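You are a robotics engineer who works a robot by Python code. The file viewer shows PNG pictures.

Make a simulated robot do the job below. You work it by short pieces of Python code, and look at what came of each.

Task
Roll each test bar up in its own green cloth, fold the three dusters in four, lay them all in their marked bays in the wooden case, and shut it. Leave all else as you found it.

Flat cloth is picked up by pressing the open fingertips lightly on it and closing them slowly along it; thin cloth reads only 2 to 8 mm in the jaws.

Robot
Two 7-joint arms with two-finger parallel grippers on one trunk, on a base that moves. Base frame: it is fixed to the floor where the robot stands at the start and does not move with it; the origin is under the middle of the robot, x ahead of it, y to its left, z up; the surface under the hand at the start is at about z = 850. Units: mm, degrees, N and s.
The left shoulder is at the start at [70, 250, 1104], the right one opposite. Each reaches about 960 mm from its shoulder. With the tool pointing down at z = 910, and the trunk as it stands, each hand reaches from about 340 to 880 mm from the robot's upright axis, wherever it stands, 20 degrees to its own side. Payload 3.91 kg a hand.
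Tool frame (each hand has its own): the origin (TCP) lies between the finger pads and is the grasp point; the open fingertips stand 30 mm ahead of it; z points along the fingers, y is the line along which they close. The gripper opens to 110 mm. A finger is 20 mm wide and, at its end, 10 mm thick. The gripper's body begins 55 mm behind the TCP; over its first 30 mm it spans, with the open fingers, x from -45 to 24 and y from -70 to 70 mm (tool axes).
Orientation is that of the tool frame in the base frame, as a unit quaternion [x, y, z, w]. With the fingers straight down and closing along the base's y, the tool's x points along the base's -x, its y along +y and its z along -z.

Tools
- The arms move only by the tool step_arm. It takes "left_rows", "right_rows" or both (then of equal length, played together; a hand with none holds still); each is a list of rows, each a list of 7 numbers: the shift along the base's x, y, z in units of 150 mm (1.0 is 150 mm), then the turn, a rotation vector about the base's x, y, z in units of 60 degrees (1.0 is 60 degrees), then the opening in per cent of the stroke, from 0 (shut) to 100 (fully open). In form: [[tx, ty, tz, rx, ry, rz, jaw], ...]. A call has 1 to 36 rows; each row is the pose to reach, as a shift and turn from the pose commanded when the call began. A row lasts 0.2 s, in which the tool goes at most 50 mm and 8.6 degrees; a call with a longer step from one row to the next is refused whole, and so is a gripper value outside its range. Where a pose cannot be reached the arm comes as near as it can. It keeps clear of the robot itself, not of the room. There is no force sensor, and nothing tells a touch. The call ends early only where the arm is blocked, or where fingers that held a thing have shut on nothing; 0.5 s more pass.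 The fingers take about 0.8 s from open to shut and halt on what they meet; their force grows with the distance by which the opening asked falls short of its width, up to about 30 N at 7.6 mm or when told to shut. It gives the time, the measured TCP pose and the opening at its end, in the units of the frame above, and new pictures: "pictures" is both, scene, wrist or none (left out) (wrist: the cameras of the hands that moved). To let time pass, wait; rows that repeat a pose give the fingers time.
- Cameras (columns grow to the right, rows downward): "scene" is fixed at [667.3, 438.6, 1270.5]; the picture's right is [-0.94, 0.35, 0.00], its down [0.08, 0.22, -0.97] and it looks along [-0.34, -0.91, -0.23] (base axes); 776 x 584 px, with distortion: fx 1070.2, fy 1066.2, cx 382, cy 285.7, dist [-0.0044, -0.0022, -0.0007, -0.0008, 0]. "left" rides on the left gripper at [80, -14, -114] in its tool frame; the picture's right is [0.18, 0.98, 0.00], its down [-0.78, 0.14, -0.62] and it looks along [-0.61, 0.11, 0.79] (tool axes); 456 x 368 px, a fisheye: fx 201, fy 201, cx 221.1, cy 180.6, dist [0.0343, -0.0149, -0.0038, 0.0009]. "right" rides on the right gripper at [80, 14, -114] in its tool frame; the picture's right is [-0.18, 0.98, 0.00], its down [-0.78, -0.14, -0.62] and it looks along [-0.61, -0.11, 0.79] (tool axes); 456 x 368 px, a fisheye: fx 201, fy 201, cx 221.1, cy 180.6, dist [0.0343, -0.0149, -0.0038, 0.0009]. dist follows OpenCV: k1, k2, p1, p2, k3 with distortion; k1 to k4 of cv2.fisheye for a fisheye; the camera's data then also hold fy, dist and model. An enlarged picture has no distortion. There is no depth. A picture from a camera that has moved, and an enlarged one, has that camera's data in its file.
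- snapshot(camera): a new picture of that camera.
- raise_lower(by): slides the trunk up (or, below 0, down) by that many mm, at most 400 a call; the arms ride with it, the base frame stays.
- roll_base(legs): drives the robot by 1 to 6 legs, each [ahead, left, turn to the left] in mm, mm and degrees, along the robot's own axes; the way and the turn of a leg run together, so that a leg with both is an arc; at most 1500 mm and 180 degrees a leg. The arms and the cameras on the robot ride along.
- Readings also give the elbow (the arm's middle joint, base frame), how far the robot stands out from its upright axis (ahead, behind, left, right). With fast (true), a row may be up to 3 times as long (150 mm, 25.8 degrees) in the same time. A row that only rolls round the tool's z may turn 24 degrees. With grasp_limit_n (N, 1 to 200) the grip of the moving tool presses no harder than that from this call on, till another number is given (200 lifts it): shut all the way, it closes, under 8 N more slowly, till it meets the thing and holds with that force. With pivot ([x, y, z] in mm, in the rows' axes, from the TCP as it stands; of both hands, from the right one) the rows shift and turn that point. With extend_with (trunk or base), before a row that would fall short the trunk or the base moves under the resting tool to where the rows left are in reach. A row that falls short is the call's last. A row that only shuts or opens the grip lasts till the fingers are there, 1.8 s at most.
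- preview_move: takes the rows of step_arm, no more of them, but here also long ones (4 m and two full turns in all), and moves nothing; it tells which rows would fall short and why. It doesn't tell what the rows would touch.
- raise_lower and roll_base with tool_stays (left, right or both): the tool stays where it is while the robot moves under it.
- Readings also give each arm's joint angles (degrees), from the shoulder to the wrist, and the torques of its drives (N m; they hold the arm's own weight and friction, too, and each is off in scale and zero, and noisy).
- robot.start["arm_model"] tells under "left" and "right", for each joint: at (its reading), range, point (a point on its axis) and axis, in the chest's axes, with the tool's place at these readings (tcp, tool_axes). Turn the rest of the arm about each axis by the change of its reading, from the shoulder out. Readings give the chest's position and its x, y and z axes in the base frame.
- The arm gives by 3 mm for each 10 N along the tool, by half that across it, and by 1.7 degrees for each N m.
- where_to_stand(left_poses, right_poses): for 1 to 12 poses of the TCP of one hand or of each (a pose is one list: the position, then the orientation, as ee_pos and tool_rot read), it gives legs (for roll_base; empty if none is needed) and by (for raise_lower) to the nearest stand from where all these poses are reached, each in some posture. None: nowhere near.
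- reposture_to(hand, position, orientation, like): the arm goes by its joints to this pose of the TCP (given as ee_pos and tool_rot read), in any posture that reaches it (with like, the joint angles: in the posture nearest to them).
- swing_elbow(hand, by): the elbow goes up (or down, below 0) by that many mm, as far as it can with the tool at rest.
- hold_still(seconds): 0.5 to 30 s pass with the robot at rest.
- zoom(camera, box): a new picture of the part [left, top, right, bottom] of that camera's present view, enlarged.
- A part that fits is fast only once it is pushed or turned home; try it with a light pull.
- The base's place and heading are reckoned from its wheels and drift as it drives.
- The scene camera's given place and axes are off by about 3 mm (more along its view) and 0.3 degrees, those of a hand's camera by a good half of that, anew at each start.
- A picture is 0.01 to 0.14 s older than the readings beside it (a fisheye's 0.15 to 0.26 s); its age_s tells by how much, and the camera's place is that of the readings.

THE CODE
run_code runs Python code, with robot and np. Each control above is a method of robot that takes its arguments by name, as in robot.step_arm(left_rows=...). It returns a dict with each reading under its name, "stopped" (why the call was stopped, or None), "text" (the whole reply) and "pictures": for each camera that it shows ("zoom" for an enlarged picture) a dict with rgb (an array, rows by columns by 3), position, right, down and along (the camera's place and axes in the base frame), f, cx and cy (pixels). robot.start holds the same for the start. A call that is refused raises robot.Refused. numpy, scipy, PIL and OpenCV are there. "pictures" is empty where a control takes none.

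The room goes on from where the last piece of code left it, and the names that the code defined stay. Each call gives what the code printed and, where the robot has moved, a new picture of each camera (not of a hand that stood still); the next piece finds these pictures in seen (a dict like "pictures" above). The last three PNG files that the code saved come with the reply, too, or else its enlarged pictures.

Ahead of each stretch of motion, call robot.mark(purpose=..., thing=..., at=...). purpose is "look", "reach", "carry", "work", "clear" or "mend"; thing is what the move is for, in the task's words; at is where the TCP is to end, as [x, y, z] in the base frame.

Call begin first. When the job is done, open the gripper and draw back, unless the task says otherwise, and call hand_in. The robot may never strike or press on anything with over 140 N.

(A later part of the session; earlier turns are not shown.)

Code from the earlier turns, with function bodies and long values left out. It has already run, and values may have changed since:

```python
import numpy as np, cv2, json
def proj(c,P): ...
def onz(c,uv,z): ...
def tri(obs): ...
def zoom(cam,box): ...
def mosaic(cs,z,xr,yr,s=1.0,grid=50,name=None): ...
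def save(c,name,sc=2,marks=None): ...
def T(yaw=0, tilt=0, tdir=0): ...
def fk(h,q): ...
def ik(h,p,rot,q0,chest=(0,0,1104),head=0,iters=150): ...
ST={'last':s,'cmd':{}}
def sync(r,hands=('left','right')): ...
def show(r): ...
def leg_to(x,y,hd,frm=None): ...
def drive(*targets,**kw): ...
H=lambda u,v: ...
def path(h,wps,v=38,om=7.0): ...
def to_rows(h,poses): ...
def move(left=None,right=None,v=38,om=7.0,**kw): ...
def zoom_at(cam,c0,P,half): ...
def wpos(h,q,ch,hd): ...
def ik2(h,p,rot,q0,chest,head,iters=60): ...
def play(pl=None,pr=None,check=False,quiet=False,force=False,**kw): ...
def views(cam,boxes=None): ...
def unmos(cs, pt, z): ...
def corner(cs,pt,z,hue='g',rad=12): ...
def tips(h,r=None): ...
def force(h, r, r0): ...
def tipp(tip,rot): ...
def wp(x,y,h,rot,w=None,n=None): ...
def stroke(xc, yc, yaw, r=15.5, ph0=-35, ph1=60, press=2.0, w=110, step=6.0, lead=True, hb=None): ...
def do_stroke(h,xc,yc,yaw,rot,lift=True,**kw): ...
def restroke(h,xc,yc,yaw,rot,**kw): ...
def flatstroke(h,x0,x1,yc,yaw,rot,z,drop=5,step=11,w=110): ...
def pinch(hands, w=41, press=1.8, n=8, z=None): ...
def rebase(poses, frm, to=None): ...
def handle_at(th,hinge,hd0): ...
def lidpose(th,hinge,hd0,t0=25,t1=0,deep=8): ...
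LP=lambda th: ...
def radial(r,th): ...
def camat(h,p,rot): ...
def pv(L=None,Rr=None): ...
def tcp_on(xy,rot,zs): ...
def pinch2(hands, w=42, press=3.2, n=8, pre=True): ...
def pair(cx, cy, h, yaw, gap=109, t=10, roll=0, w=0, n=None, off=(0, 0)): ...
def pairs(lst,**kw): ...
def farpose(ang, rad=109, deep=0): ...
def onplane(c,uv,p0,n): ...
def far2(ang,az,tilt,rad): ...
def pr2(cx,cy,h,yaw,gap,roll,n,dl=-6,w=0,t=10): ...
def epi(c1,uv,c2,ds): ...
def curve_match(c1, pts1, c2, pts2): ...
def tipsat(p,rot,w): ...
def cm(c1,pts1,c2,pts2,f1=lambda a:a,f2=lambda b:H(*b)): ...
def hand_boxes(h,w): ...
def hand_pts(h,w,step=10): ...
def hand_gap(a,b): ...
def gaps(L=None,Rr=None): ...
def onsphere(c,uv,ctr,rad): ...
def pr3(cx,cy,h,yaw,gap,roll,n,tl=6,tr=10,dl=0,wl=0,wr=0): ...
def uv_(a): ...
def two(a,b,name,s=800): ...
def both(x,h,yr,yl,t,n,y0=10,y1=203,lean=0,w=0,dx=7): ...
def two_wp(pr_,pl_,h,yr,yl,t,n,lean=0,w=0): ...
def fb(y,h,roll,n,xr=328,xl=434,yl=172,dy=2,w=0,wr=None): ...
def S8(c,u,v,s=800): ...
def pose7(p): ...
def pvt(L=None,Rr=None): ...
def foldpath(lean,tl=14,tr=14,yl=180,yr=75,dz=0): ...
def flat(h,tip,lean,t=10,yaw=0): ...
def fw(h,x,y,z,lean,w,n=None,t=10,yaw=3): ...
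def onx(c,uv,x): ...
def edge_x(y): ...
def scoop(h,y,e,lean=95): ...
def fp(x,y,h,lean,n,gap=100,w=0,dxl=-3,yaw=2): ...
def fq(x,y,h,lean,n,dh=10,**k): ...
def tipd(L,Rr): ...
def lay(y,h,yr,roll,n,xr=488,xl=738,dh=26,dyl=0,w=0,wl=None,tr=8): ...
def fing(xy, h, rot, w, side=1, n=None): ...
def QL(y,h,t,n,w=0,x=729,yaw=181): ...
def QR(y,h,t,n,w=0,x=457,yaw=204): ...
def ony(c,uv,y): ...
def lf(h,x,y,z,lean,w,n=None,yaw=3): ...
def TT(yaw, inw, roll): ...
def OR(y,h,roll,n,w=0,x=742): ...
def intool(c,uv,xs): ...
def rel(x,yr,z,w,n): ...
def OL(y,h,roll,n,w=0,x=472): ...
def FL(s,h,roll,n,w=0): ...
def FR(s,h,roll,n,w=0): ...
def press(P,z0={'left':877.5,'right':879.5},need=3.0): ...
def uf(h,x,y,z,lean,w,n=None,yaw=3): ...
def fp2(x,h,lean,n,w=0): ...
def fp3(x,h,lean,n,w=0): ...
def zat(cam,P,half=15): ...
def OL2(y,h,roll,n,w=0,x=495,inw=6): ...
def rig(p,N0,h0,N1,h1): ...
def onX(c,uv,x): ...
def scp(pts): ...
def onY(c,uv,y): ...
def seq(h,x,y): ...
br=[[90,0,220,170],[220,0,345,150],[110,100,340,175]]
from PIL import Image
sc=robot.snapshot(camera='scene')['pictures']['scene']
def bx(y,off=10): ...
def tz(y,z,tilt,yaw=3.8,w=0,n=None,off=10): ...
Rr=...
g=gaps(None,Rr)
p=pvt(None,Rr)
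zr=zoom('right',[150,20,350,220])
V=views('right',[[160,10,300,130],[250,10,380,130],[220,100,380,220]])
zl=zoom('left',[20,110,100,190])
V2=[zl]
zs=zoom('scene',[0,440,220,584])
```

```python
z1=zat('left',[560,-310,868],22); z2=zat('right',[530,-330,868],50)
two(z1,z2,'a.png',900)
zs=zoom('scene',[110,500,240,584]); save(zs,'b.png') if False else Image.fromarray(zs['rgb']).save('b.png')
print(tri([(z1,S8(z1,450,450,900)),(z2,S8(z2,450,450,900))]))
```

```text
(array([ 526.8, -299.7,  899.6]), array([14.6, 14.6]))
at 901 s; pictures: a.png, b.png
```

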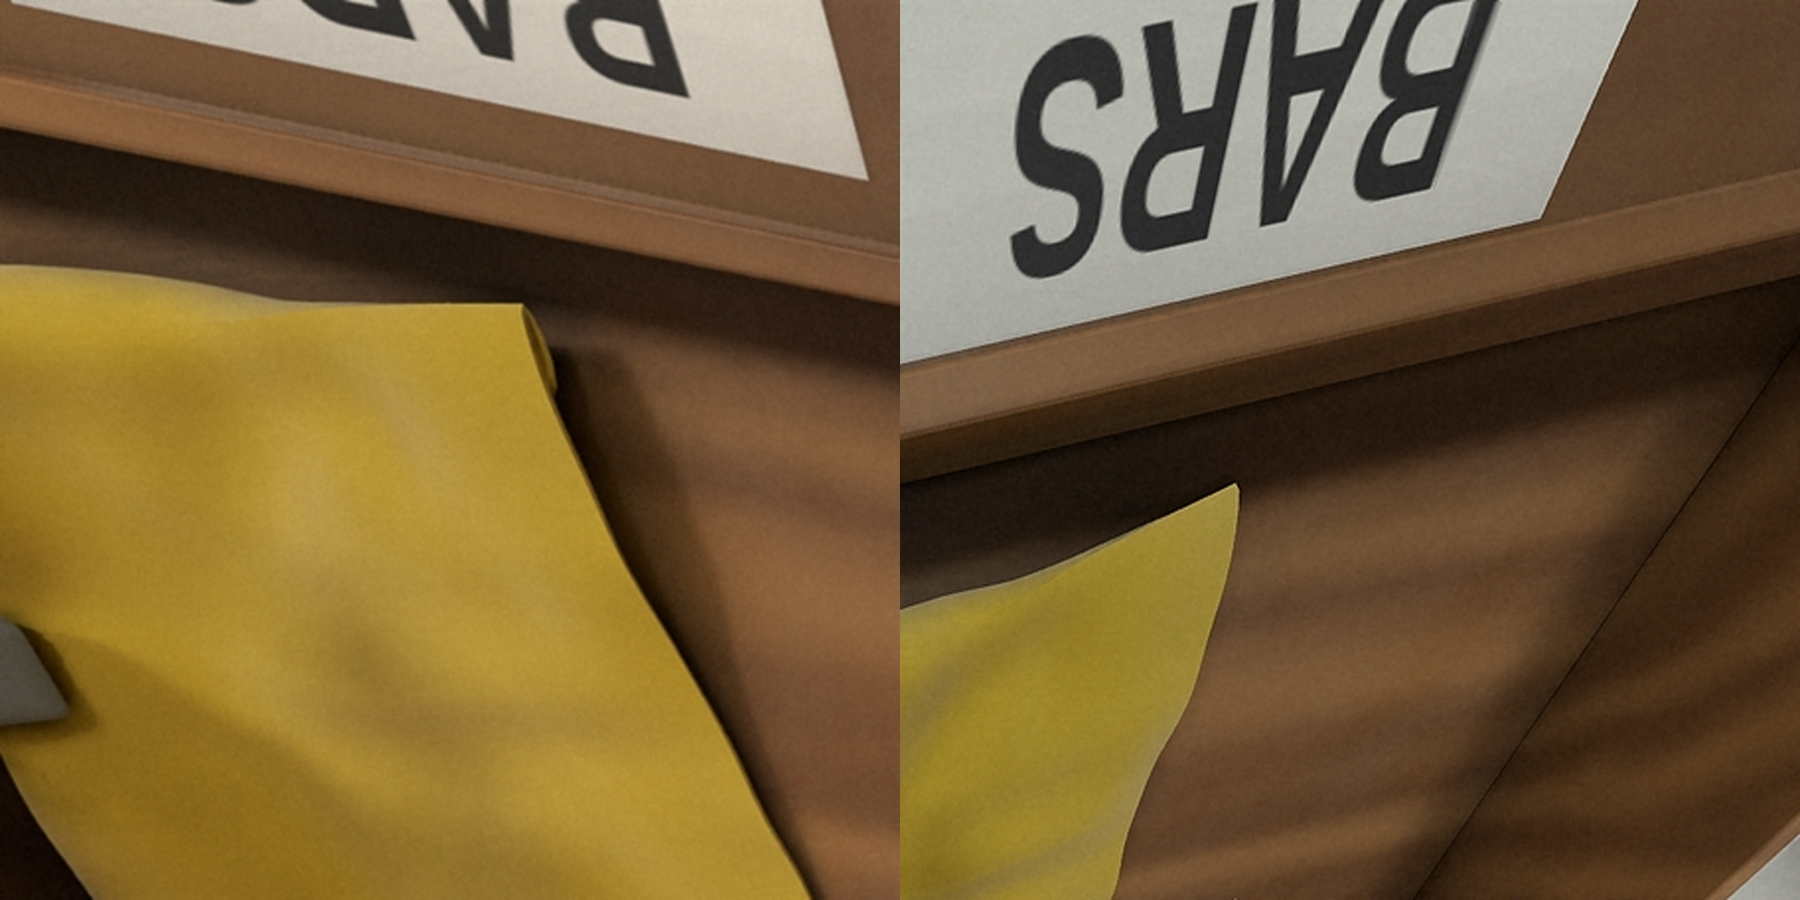

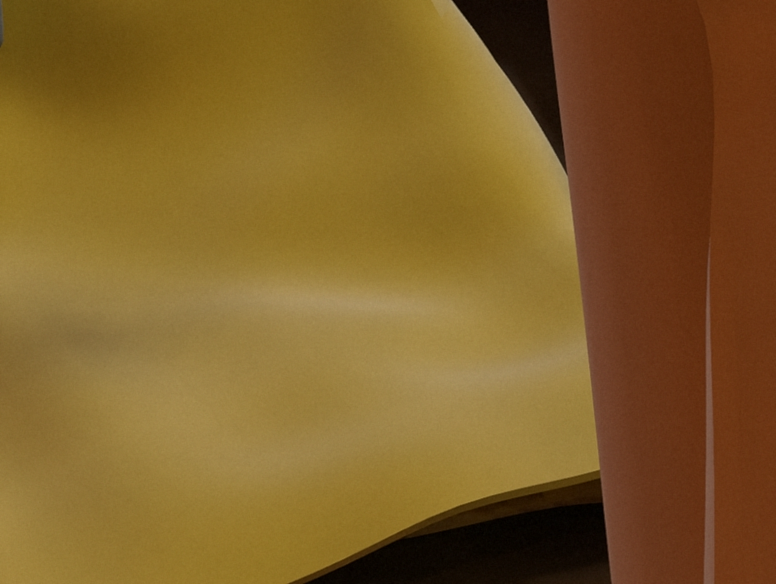

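```python
print('front corner',tri([(z1,S8(z1,523,304,900)),(z2,S8(z2,1237-900,484,900))]))
z3=zat('left',[660,-330,862],16); z4=zat('right',[660,-320,862],30)
two(z3,z4,'a.png',900)
z5=zat('left',[545,-420,885],16); z6=zat('right',[545,-410,885],50)
two(z5,z6,'b.png',900)
```

```text
front corner (array([ 513.7, -298.2,  870.2]), array([2.6, 2.6]))
at 901 s; pictures: a.png, b.png
```

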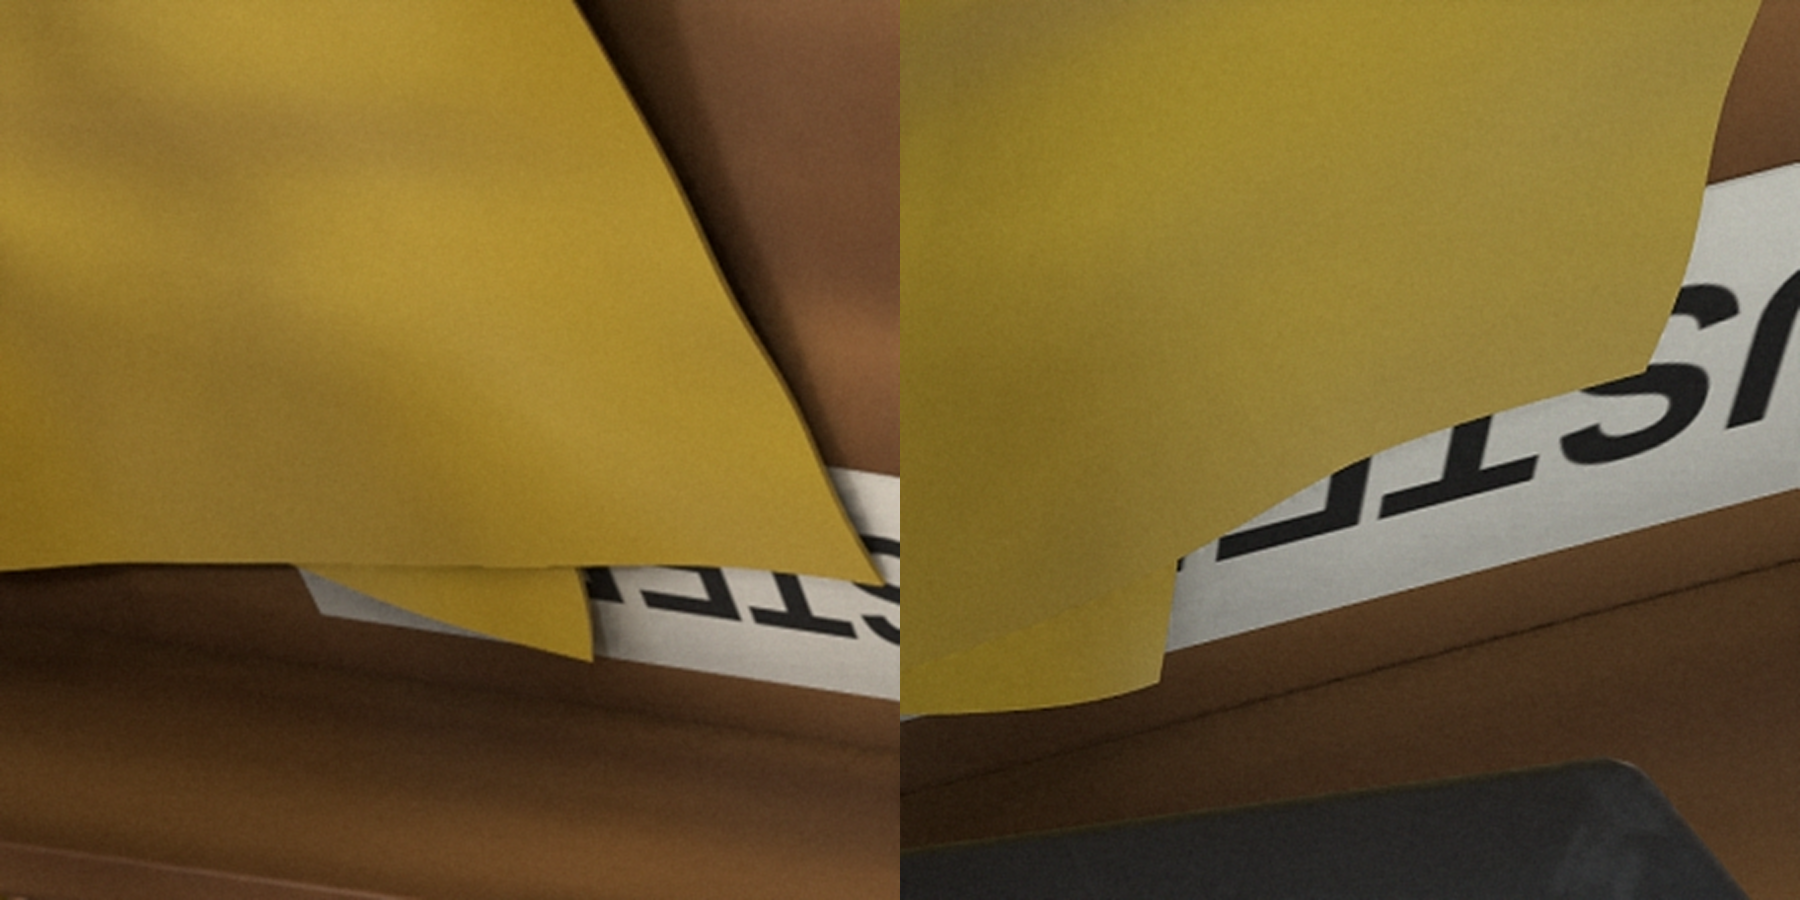

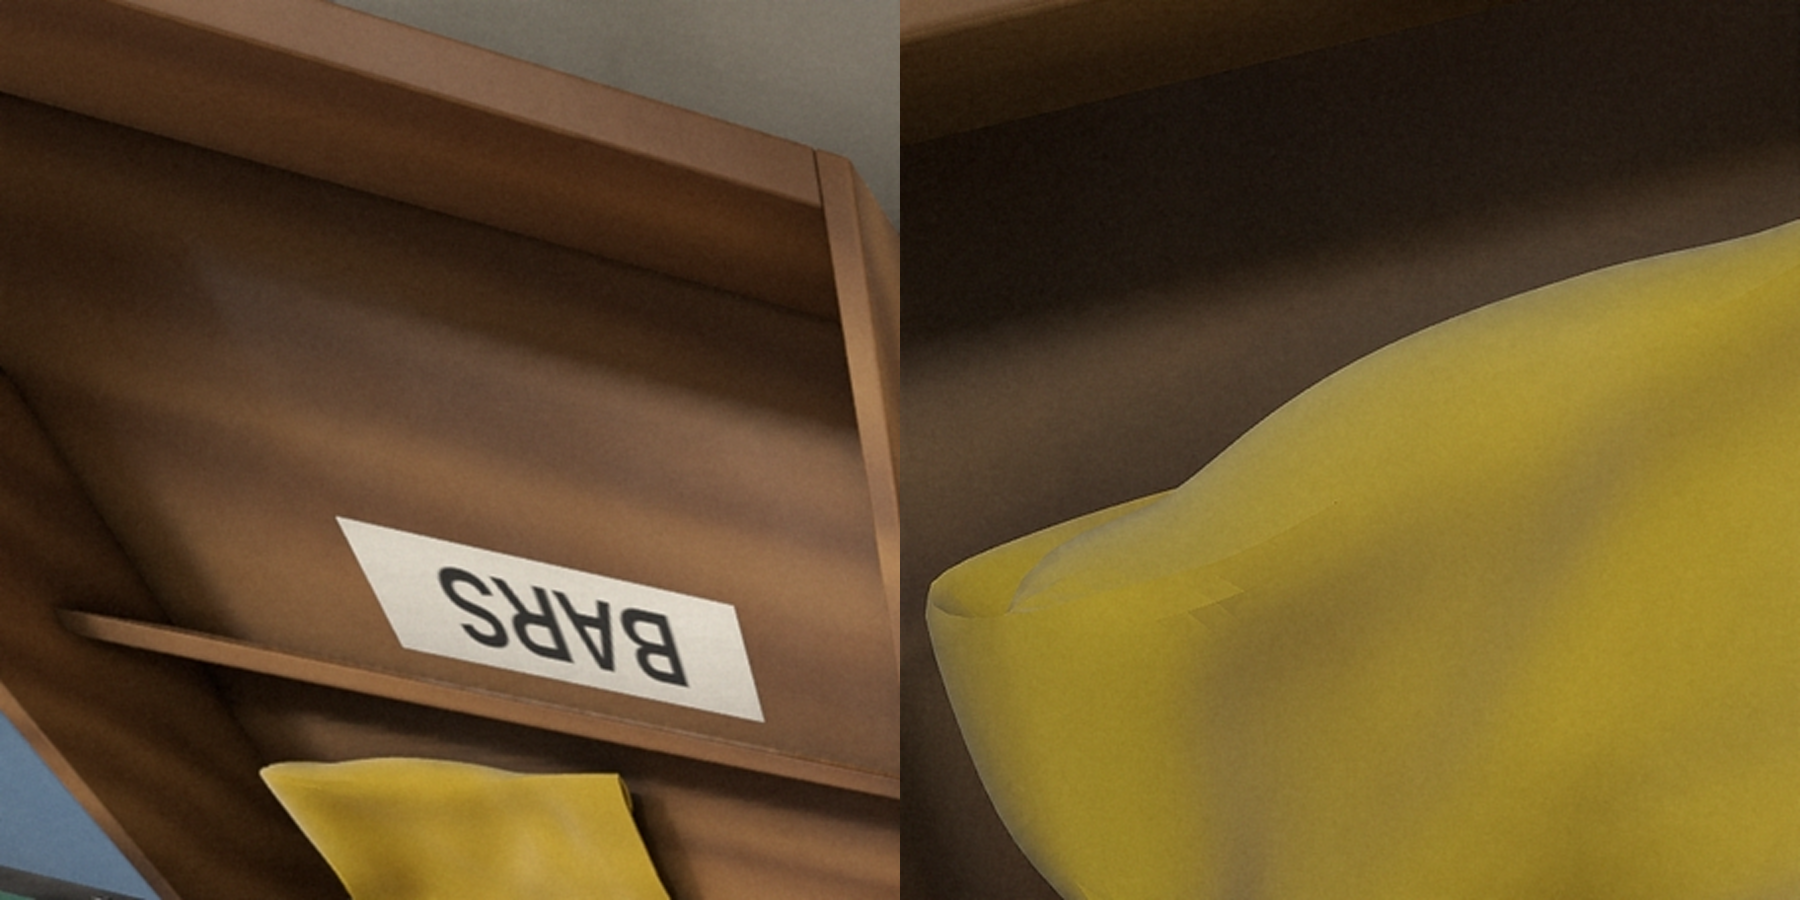

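```python
Rr=[tz(-436,873,14,n=2,off=8),tz(-444,866.5,16,n=2,off=5)]
p=pvt(None,Rr); print(p)
r0=ST['last']
if p=='OK': r=move(right=Rr); print(force('right',r,r0))
V=views('right',[[160,10,300,130],[250,10,380,130],[220,100,380,220]])
A=mosaic(V,864,(470,730),(-520,-220),2.6,50,'a.png')
zs=zoom('scene',[0,440,220,584]); Image.fromarray(zs['rgb']).save('b.png')
```

```text
OK
t 902.2 stopped None base [27.8, -260.2, 3.5] chest z 1269.5
  left [529.8, 43.3, 1144.5] err [-0.2 -1.7  0.5] rot err 0.3 w 2.9 q [86, 56, -75, 114, 93, -102, 59] elb [302, 328, 1260]
  right [609.9, -453.4, 896.6] err [ 0.2 -1.1  1.3] rot err 0.4 w 3.2 q [65, 50, -84, 98, 83, -67, 46] elb [374, -783, 1156]
[3.2 3.  3.1]
at 902 s; pictures: scene, right, a.png, b.png
```

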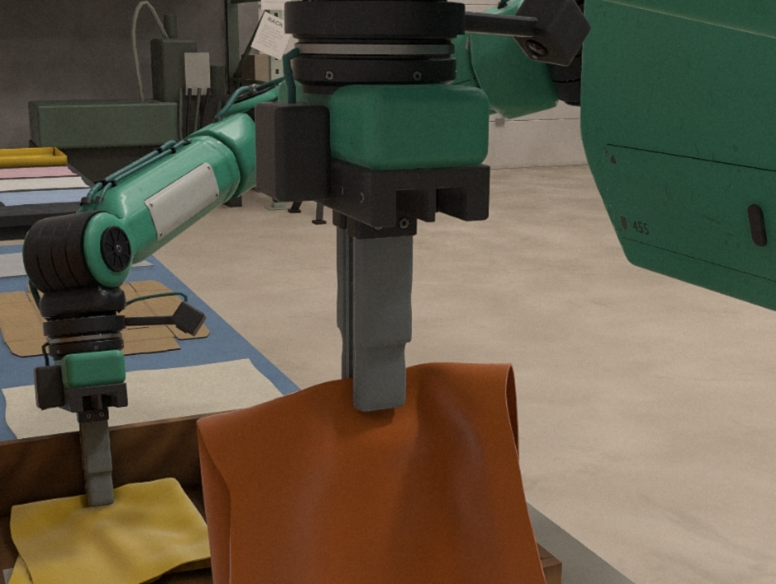

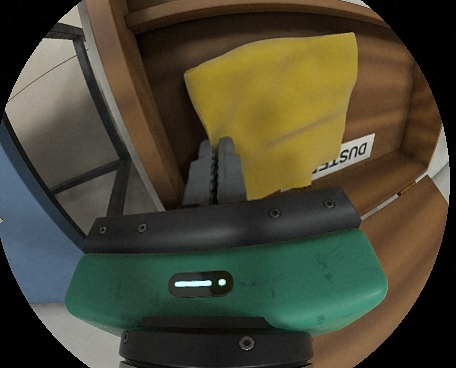

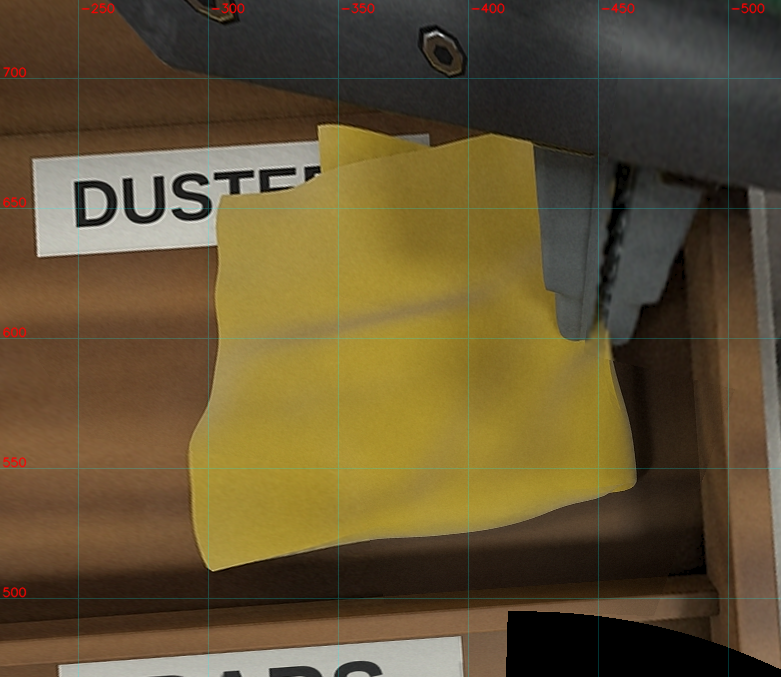

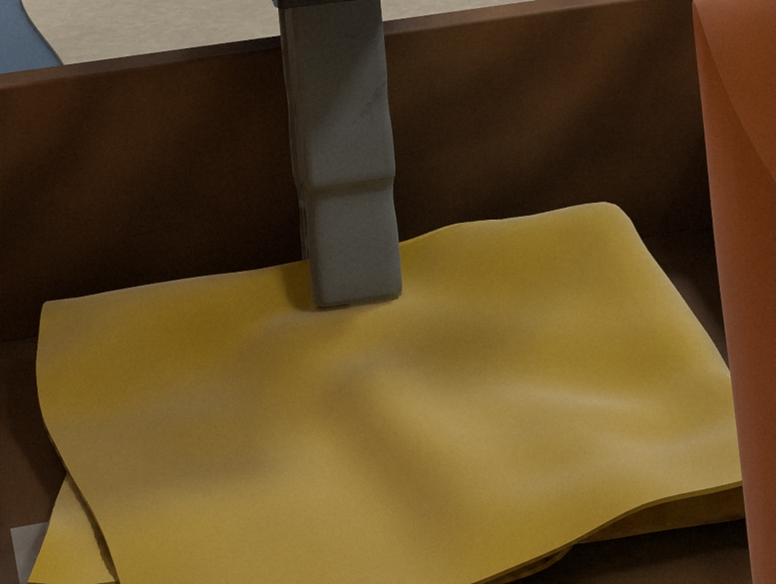

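```python
robot.mark(purpose='mend',thing='folded yellow duster (halves uneven, lay it the other way round)',at=[612,-425,1050])
Rr=[tz(-432,890,12,n=2),tz(-420,950,5,n=3),tz(-425,1020,0,n=3)]
p=pvt(None,Rr); print(p)
if p=='OK': r=move(right=Rr)
zs=zoom('scene',[0,300,260,584]); zl=zat('left',[600,-425,950],35); zr=zoom('right',[140,20,300,180])
two(zl,zr,'a.png'); Image.fromarray(zs['rgb']).save('b.png')
```

```text
OK
t 904.2 stopped None base [27.8, -260.2, 3.5] chest z 1269.9
  left [530.3, 43.7, 1144.0] err [ 0.3 -1.3  0. ] rot err 0.3 w 2.9 q [86, 56, -75, 114, 93, -102, 59] elb [302, 328, 1261]
  right [612.5, -425.5, 1050.0] err [-0.4 -0.5  0. ] rot err 0.4 w 3.0 q [82, 44, -84, 104, 85, -92, 60] elb [426, -748, 1232]
at 904 s; pictures: scene, right, a.png, b.png
```

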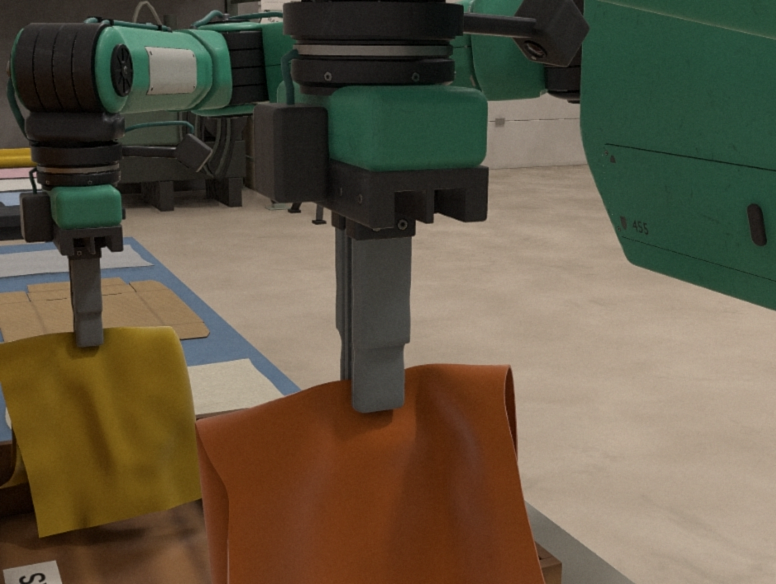

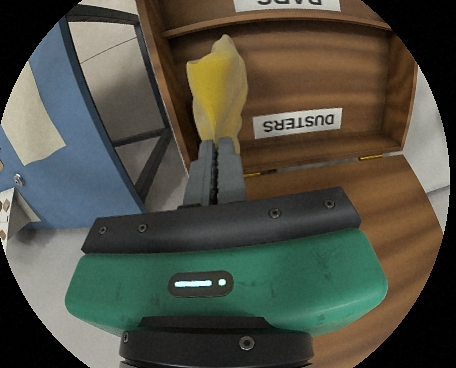

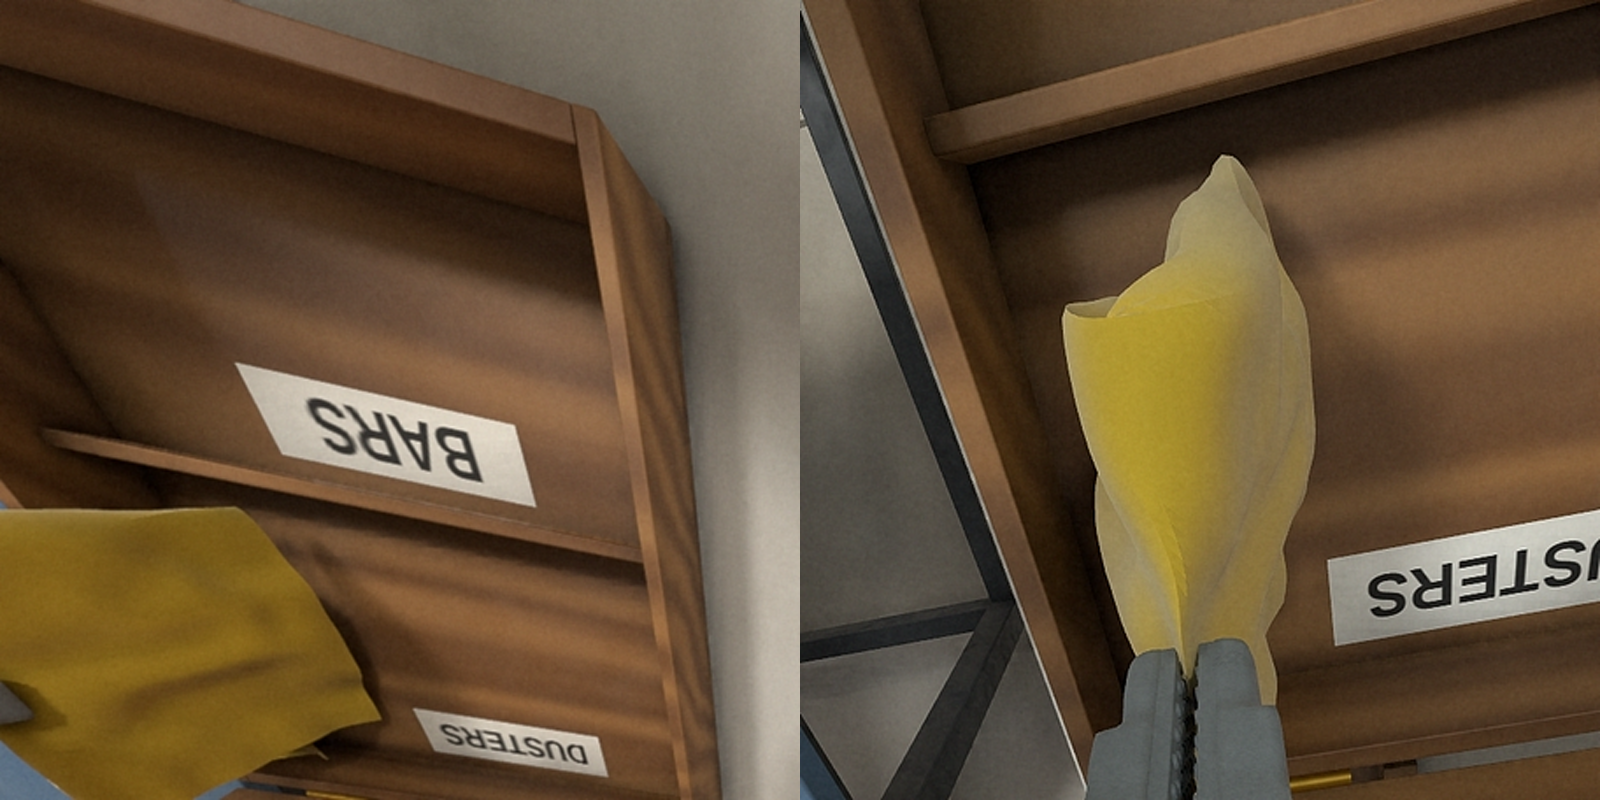

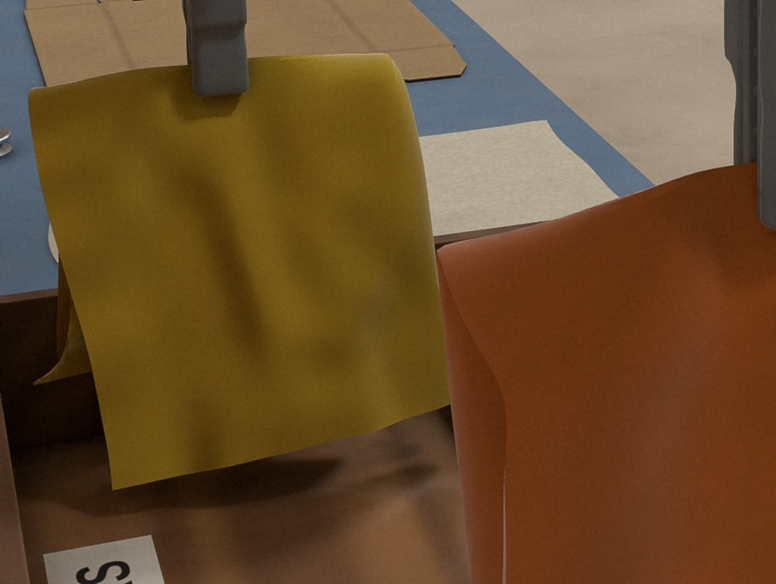

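```python
robot.mark(purpose='look',thing='inner layers of the yellow duster',at=[592,-410,1100])
Rr=[([607,-420,1085],T(20),0,2),([592,-410,1102],T(80),0,5)]
p=pvt(None,Rr); print(p)
if p=='OK': r=move(right=Rr)
zs=zoom('scene',[20,240,230,500]); zl=zat('left',[595,-380,1000],30)
Image.fromarray(zs['rgb']).resize((zs['rgb'].shape[1]*3//2,zs['rgb'].shape[0]*3//2),Image.LANCZOS).save('b.png'); Image.fromarray(zl['rgb']).resize((800,800),Image.LANCZOS).save('a.png')
```

```text
OK
t 907.1 stopped None base [27.8, -260.2, 3.5] chest z 1269.1
  left [530.5, 43.5, 1144.2] err [ 0.5 -1.5  0.2] rot err 0.3 w 2.9 q [87, 56, -75, 114, 93, -102, 59] elb [302, 328, 1260]
  right [592.4, -411.5, 1101.8] err [ 0.4 -1.5 -0.2] rot err 0.2 w 2.9 q [87, 43, -82, 108, 89, -96, -12] elb [429, -745, 1254]
at 907 s; pictures: scene, right, b.png, a.png
```

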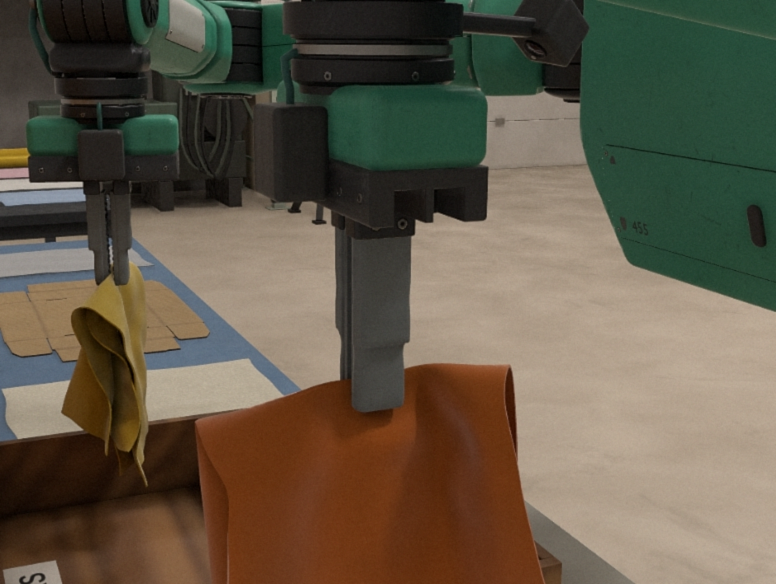

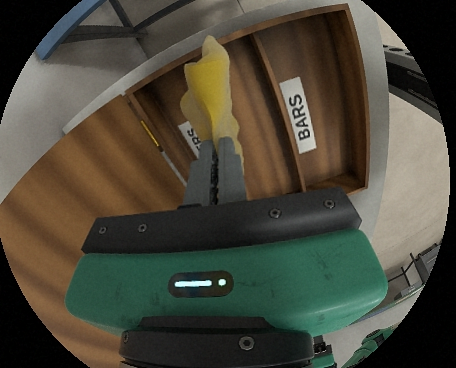

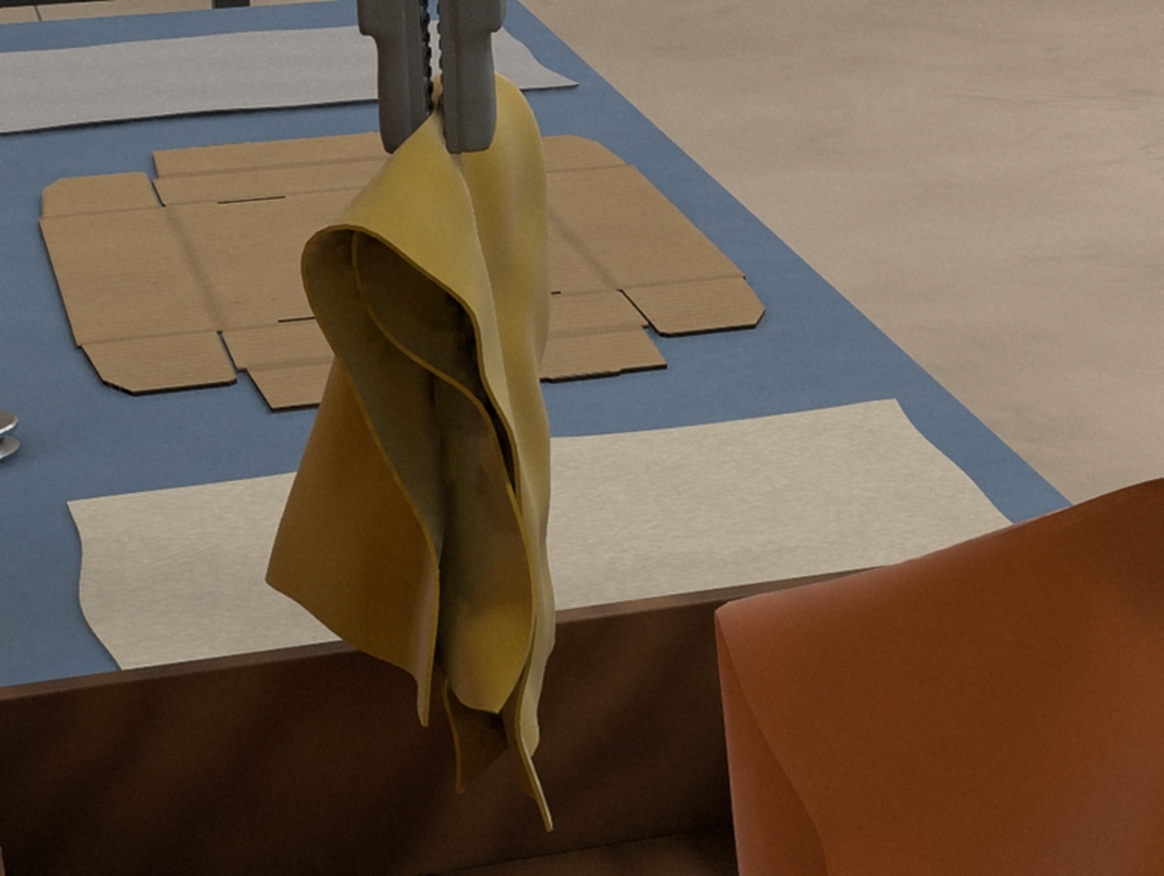

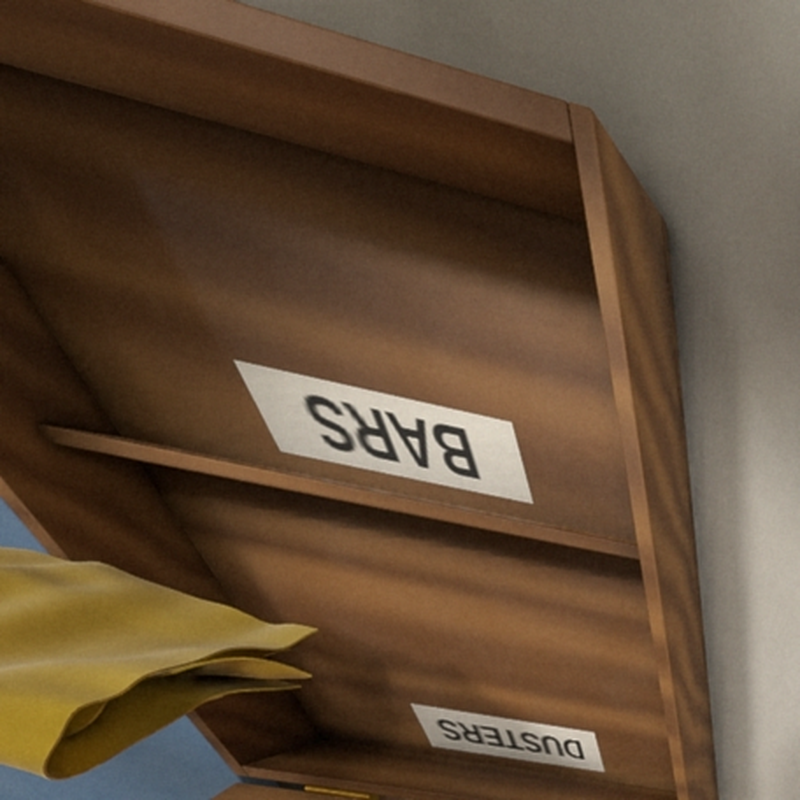

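```python
za=zoom('scene',[70,380,170,495]); zb=zoom('left',[28,130,68,170])
c=robot.snapshot(camera='left')['pictures']['left']; u,v=proj(c,[590,-365,985])[0]; print(u,v)
zb=zoom('left',[u-17,v-17,u+17,v+17])
def br(c,g=0.6): return (255*(c['rgb']/255.)**g).astype(np.uint8)
Image.fromarray(np.hstack([cv2.resize(br(za),(783,900),interpolation=cv2.INTER_CUBIC),cv2.resize(br(zb),(900,900),interpolation=cv2.INTER_CUBIC)])).save('a.png')
```

```text
15.047401664385404 112.72347491086526
Traceback (most recent call last):
  File "code382", line 3, in <module>
    zb=zoom('left',[u-17,v-17,u+17,v+17])
  File "code4", line 4, in zoom
    return robot.zoom(camera=cam,box=[int(round(b)) for b in box])['pictures']['zoom']
           ~~~~~~~~~~^^^^^^^^^^^^^^^^^^^^^^^^^^^^^^^^^^^^^^^^^^^^^
Refused: -2 is not a number from 0 to 456
at 908 s; pictures: 3477_zoom.png, 3478_zoom.png
```

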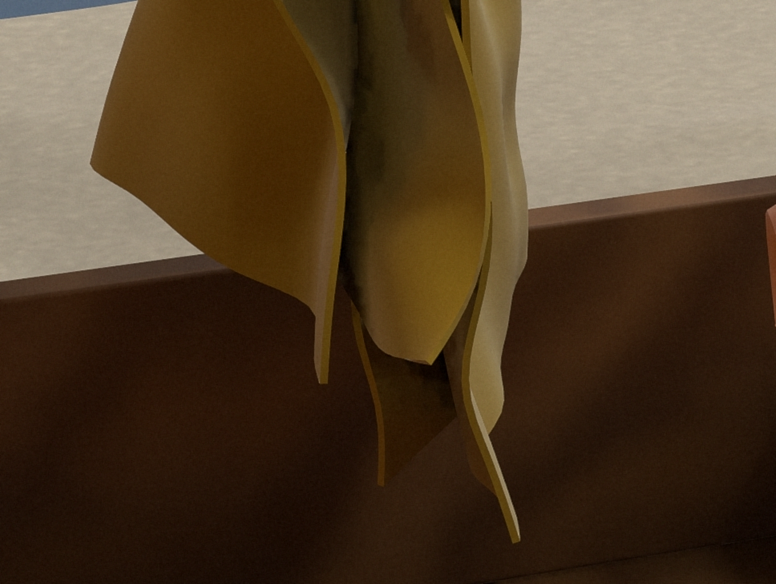

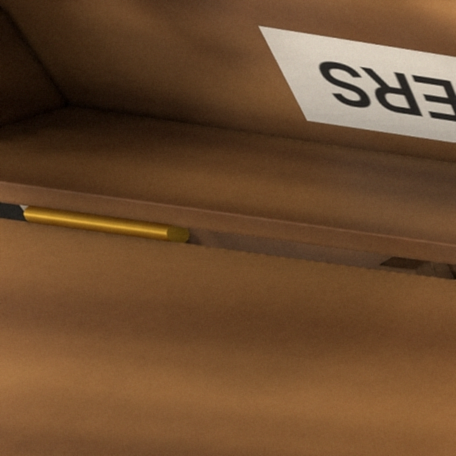

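```python
robot.mark(purpose='carry',thing='folded yellow duster',at=[596,-170,900])
Rr=[([610,-425,1080],T(12),0,5),tz(-425,1022,0,n=2),tz(-418,1004,-4,n=2),tz(-355,986,-10,n=3),tz(-290,946,-14,n=4),tz(-226,902,-14,n=4),tz(-186,880,-14,n=3)]
g=gaps(None,Rr); p=pvt(None,Rr); print(min(g),p)
if min(g)>20 and p=='OK':
    r=move(right=Rr)
    V=views('right',[[130,10,270,130],[50,10,190,140],[80,100,240,220]])
    A=mosaic(V,864,(460,720),(-400,-100),2.6,50,'a.png')
    zl=zat('left',[590,-260,870],40); Image.fromarray(zl['rgb']).resize((800,800),Image.LANCZOS).save('b.png')
```

```text
79 OK
t 914.2 stopped None base [27.8, -260.2, 3.5] chest z 1269.5
  left [530.4, 44.3, 1143.9] err [ 0.4 -0.7 -0.1] rot err 0.3 w 2.9 q [87, 56, -75, 114, 93, -102, 59] elb [302, 328, 1260]
  right [596.1, -179.8, 908.6] err [-0.5 -1.  -0.5] rot err 0.3 w 2.9 q [74, 4, -95, 77, 72, -94, 75] elb [495, -488, 1161]
at 914 s; pictures: scene, right, a.png, b.png
```

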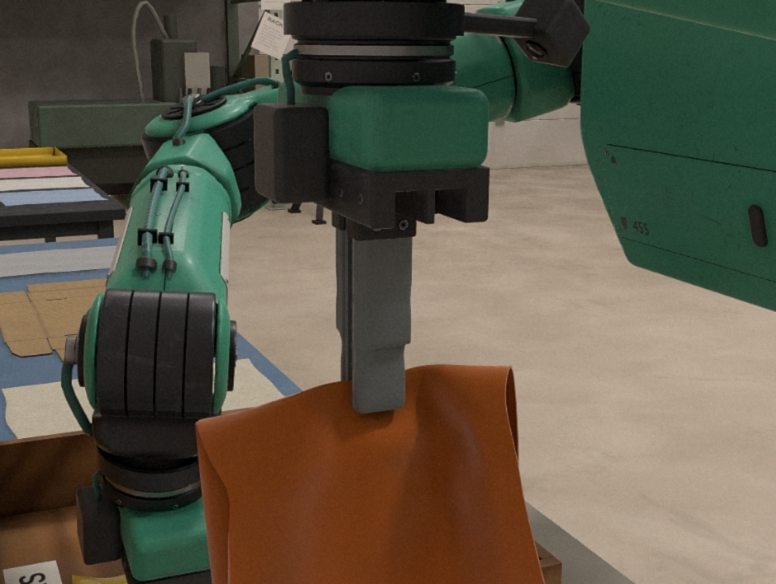

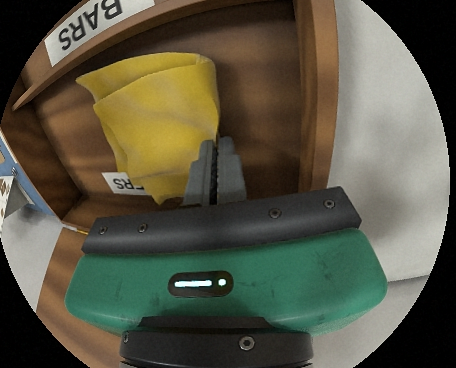

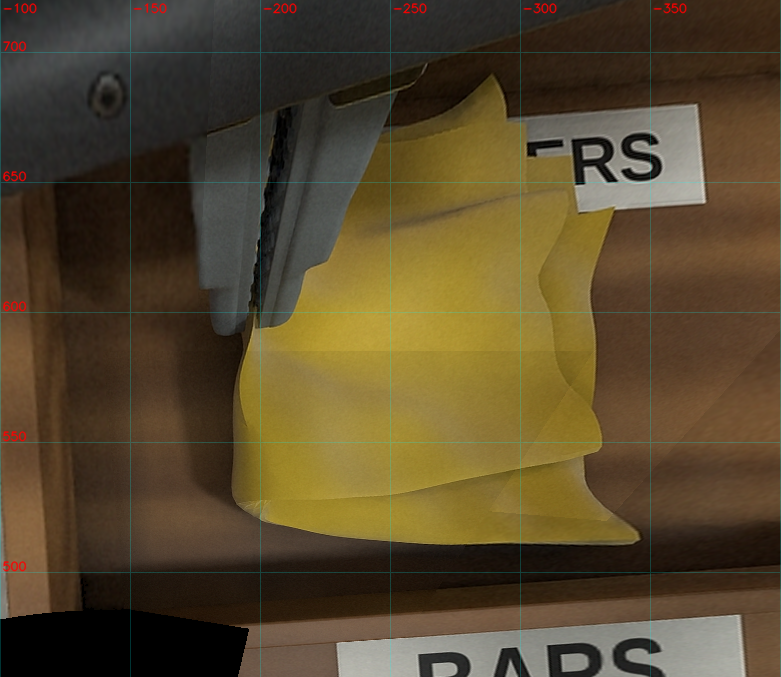

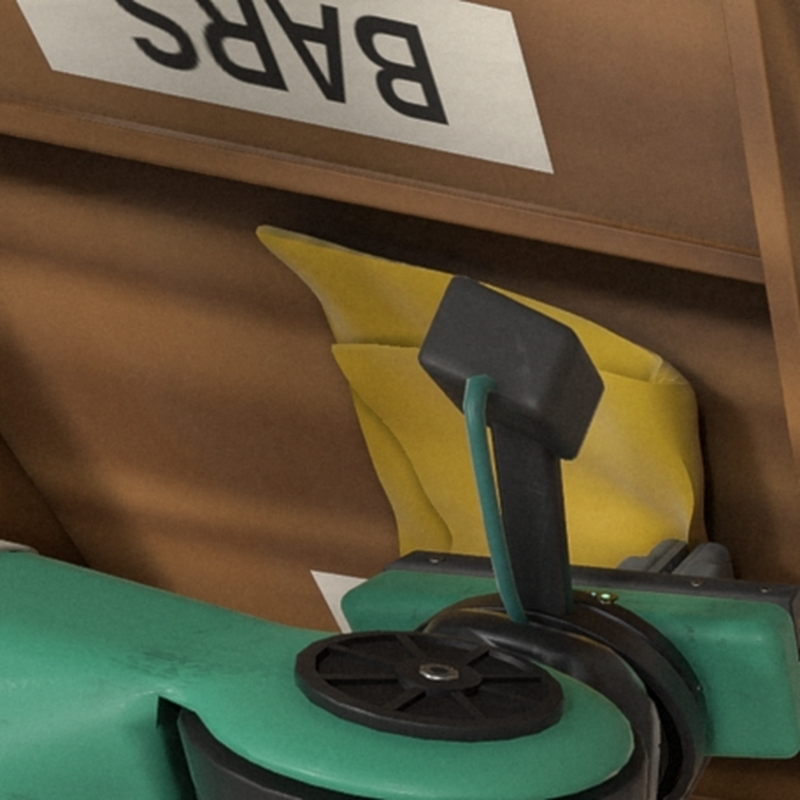

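```python
Rr=[tz(-176,873,-14,n=2),tz(-168,868.5,-13,n=2)]
p=pvt(None,Rr); print(p)
r0=ST['last']
if p=='OK':
    r=move(right=Rr); print(force('right',r,r0))
    V=views('right',[[130,10,270,130],[50,10,190,140],[80,100,240,220]])
    A=mosaic(V,868,(460,720),(-400,-100),2.6,50,'a.png')
    z=zoom('right',[70,40,240,210]); Image.fromarray(z['rgb']).resize((900,900),Image.LANCZOS).save('b.png')
```

```text
OK
t 915.4 stopped None base [27.8, -260.2, 3.5] chest z 1269.5
  left [530.4, 44.3, 1143.9] err [ 0.4 -0.7 -0.1] rot err 0.3 w 2.9 q [87, 56, -75, 114, 93, -102, 59] elb [302, 328, 1260]
  right [595.8, -162.3, 897.2] err [ 0.4 -1.  -0.5] rot err 0.2 w 2.9 q [73, 2, -95, 74, 72, -93, 74] elb [492, -472, 1153]
[ 0.5 -0.5  1. ]
at 915 s; pictures: scene, right, a.png, b.png
```

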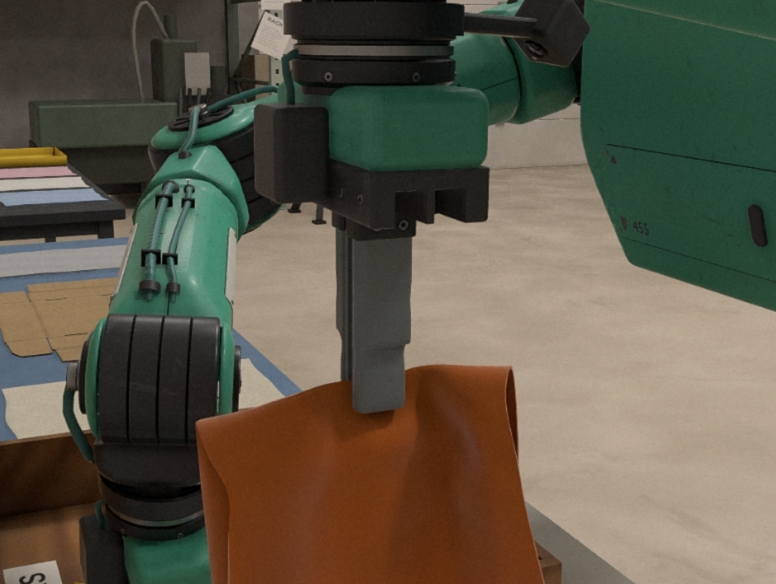

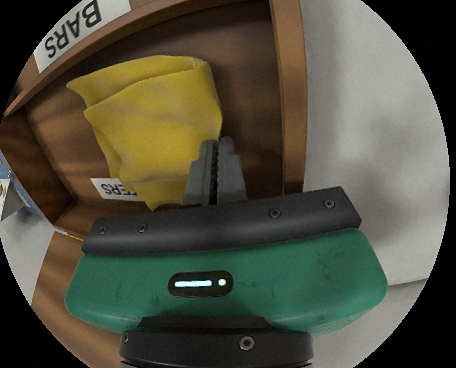

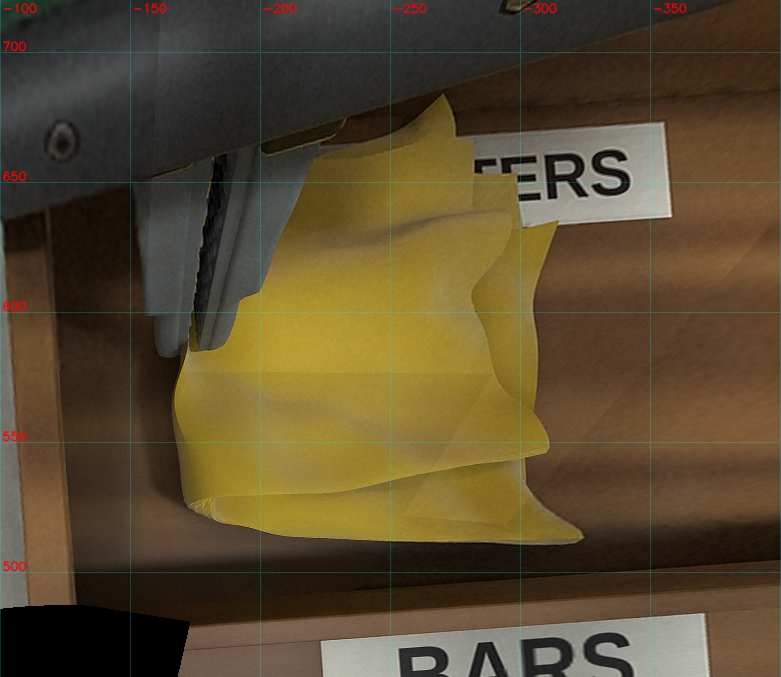

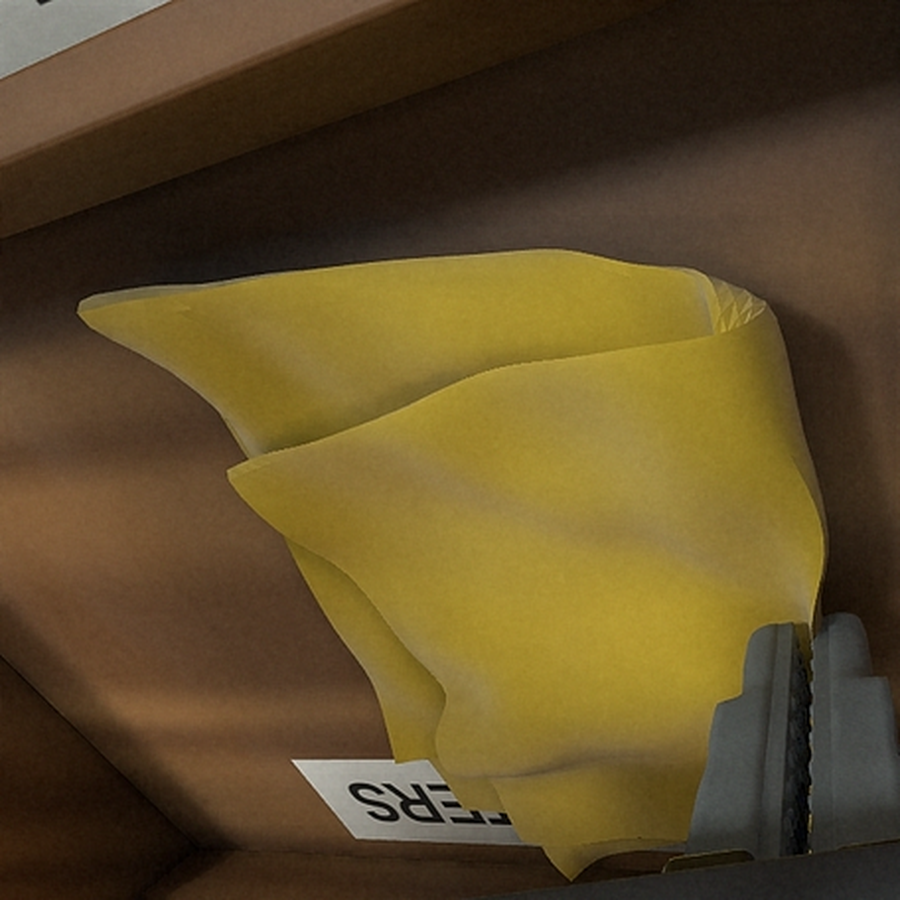

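```python
robot.mark(purpose='clear',thing='yellow duster',at=[560,-400,1090])
Rr=[tz(-168,869.5,-12,w=17,n=2),tz(-168,870,-11,w=17,n=1),tz(-156,875,-4,w=17,n=2),tz(-156,905,-2,w=17,n=2),tz(-170,960,0,w=17,n=2)]
p=pvt(None,Rr); print(p)
if p=='OK':
    r=move(right=Rr)
    V=views('right',[[130,10,270,130],[80,40,200,160]])
    A=mosaic(V,868,(460,720),(-400,-100),2.6,50,'a.png')
```

```text
OK
t 917.6 stopped None base [27.8, -260.2, 3.5] chest z 1269.1
  left [530.4, 44.1, 1143.9] err [ 0.4 -0.9 -0.1] rot err 0.3 w 2.9 q [87, 56, -75, 114, 93, -102, 59] elb [302, 328, 1260]
  right [596.2, -171.5, 990.5] err [ 0.2 -1.5  0.5] rot err 0.3 w 16.9 q [78, 10, -87, 86, 77, -90, 75] elb [501, -532, 1186]
at 918 s; pictures: scene, right, a.png
```

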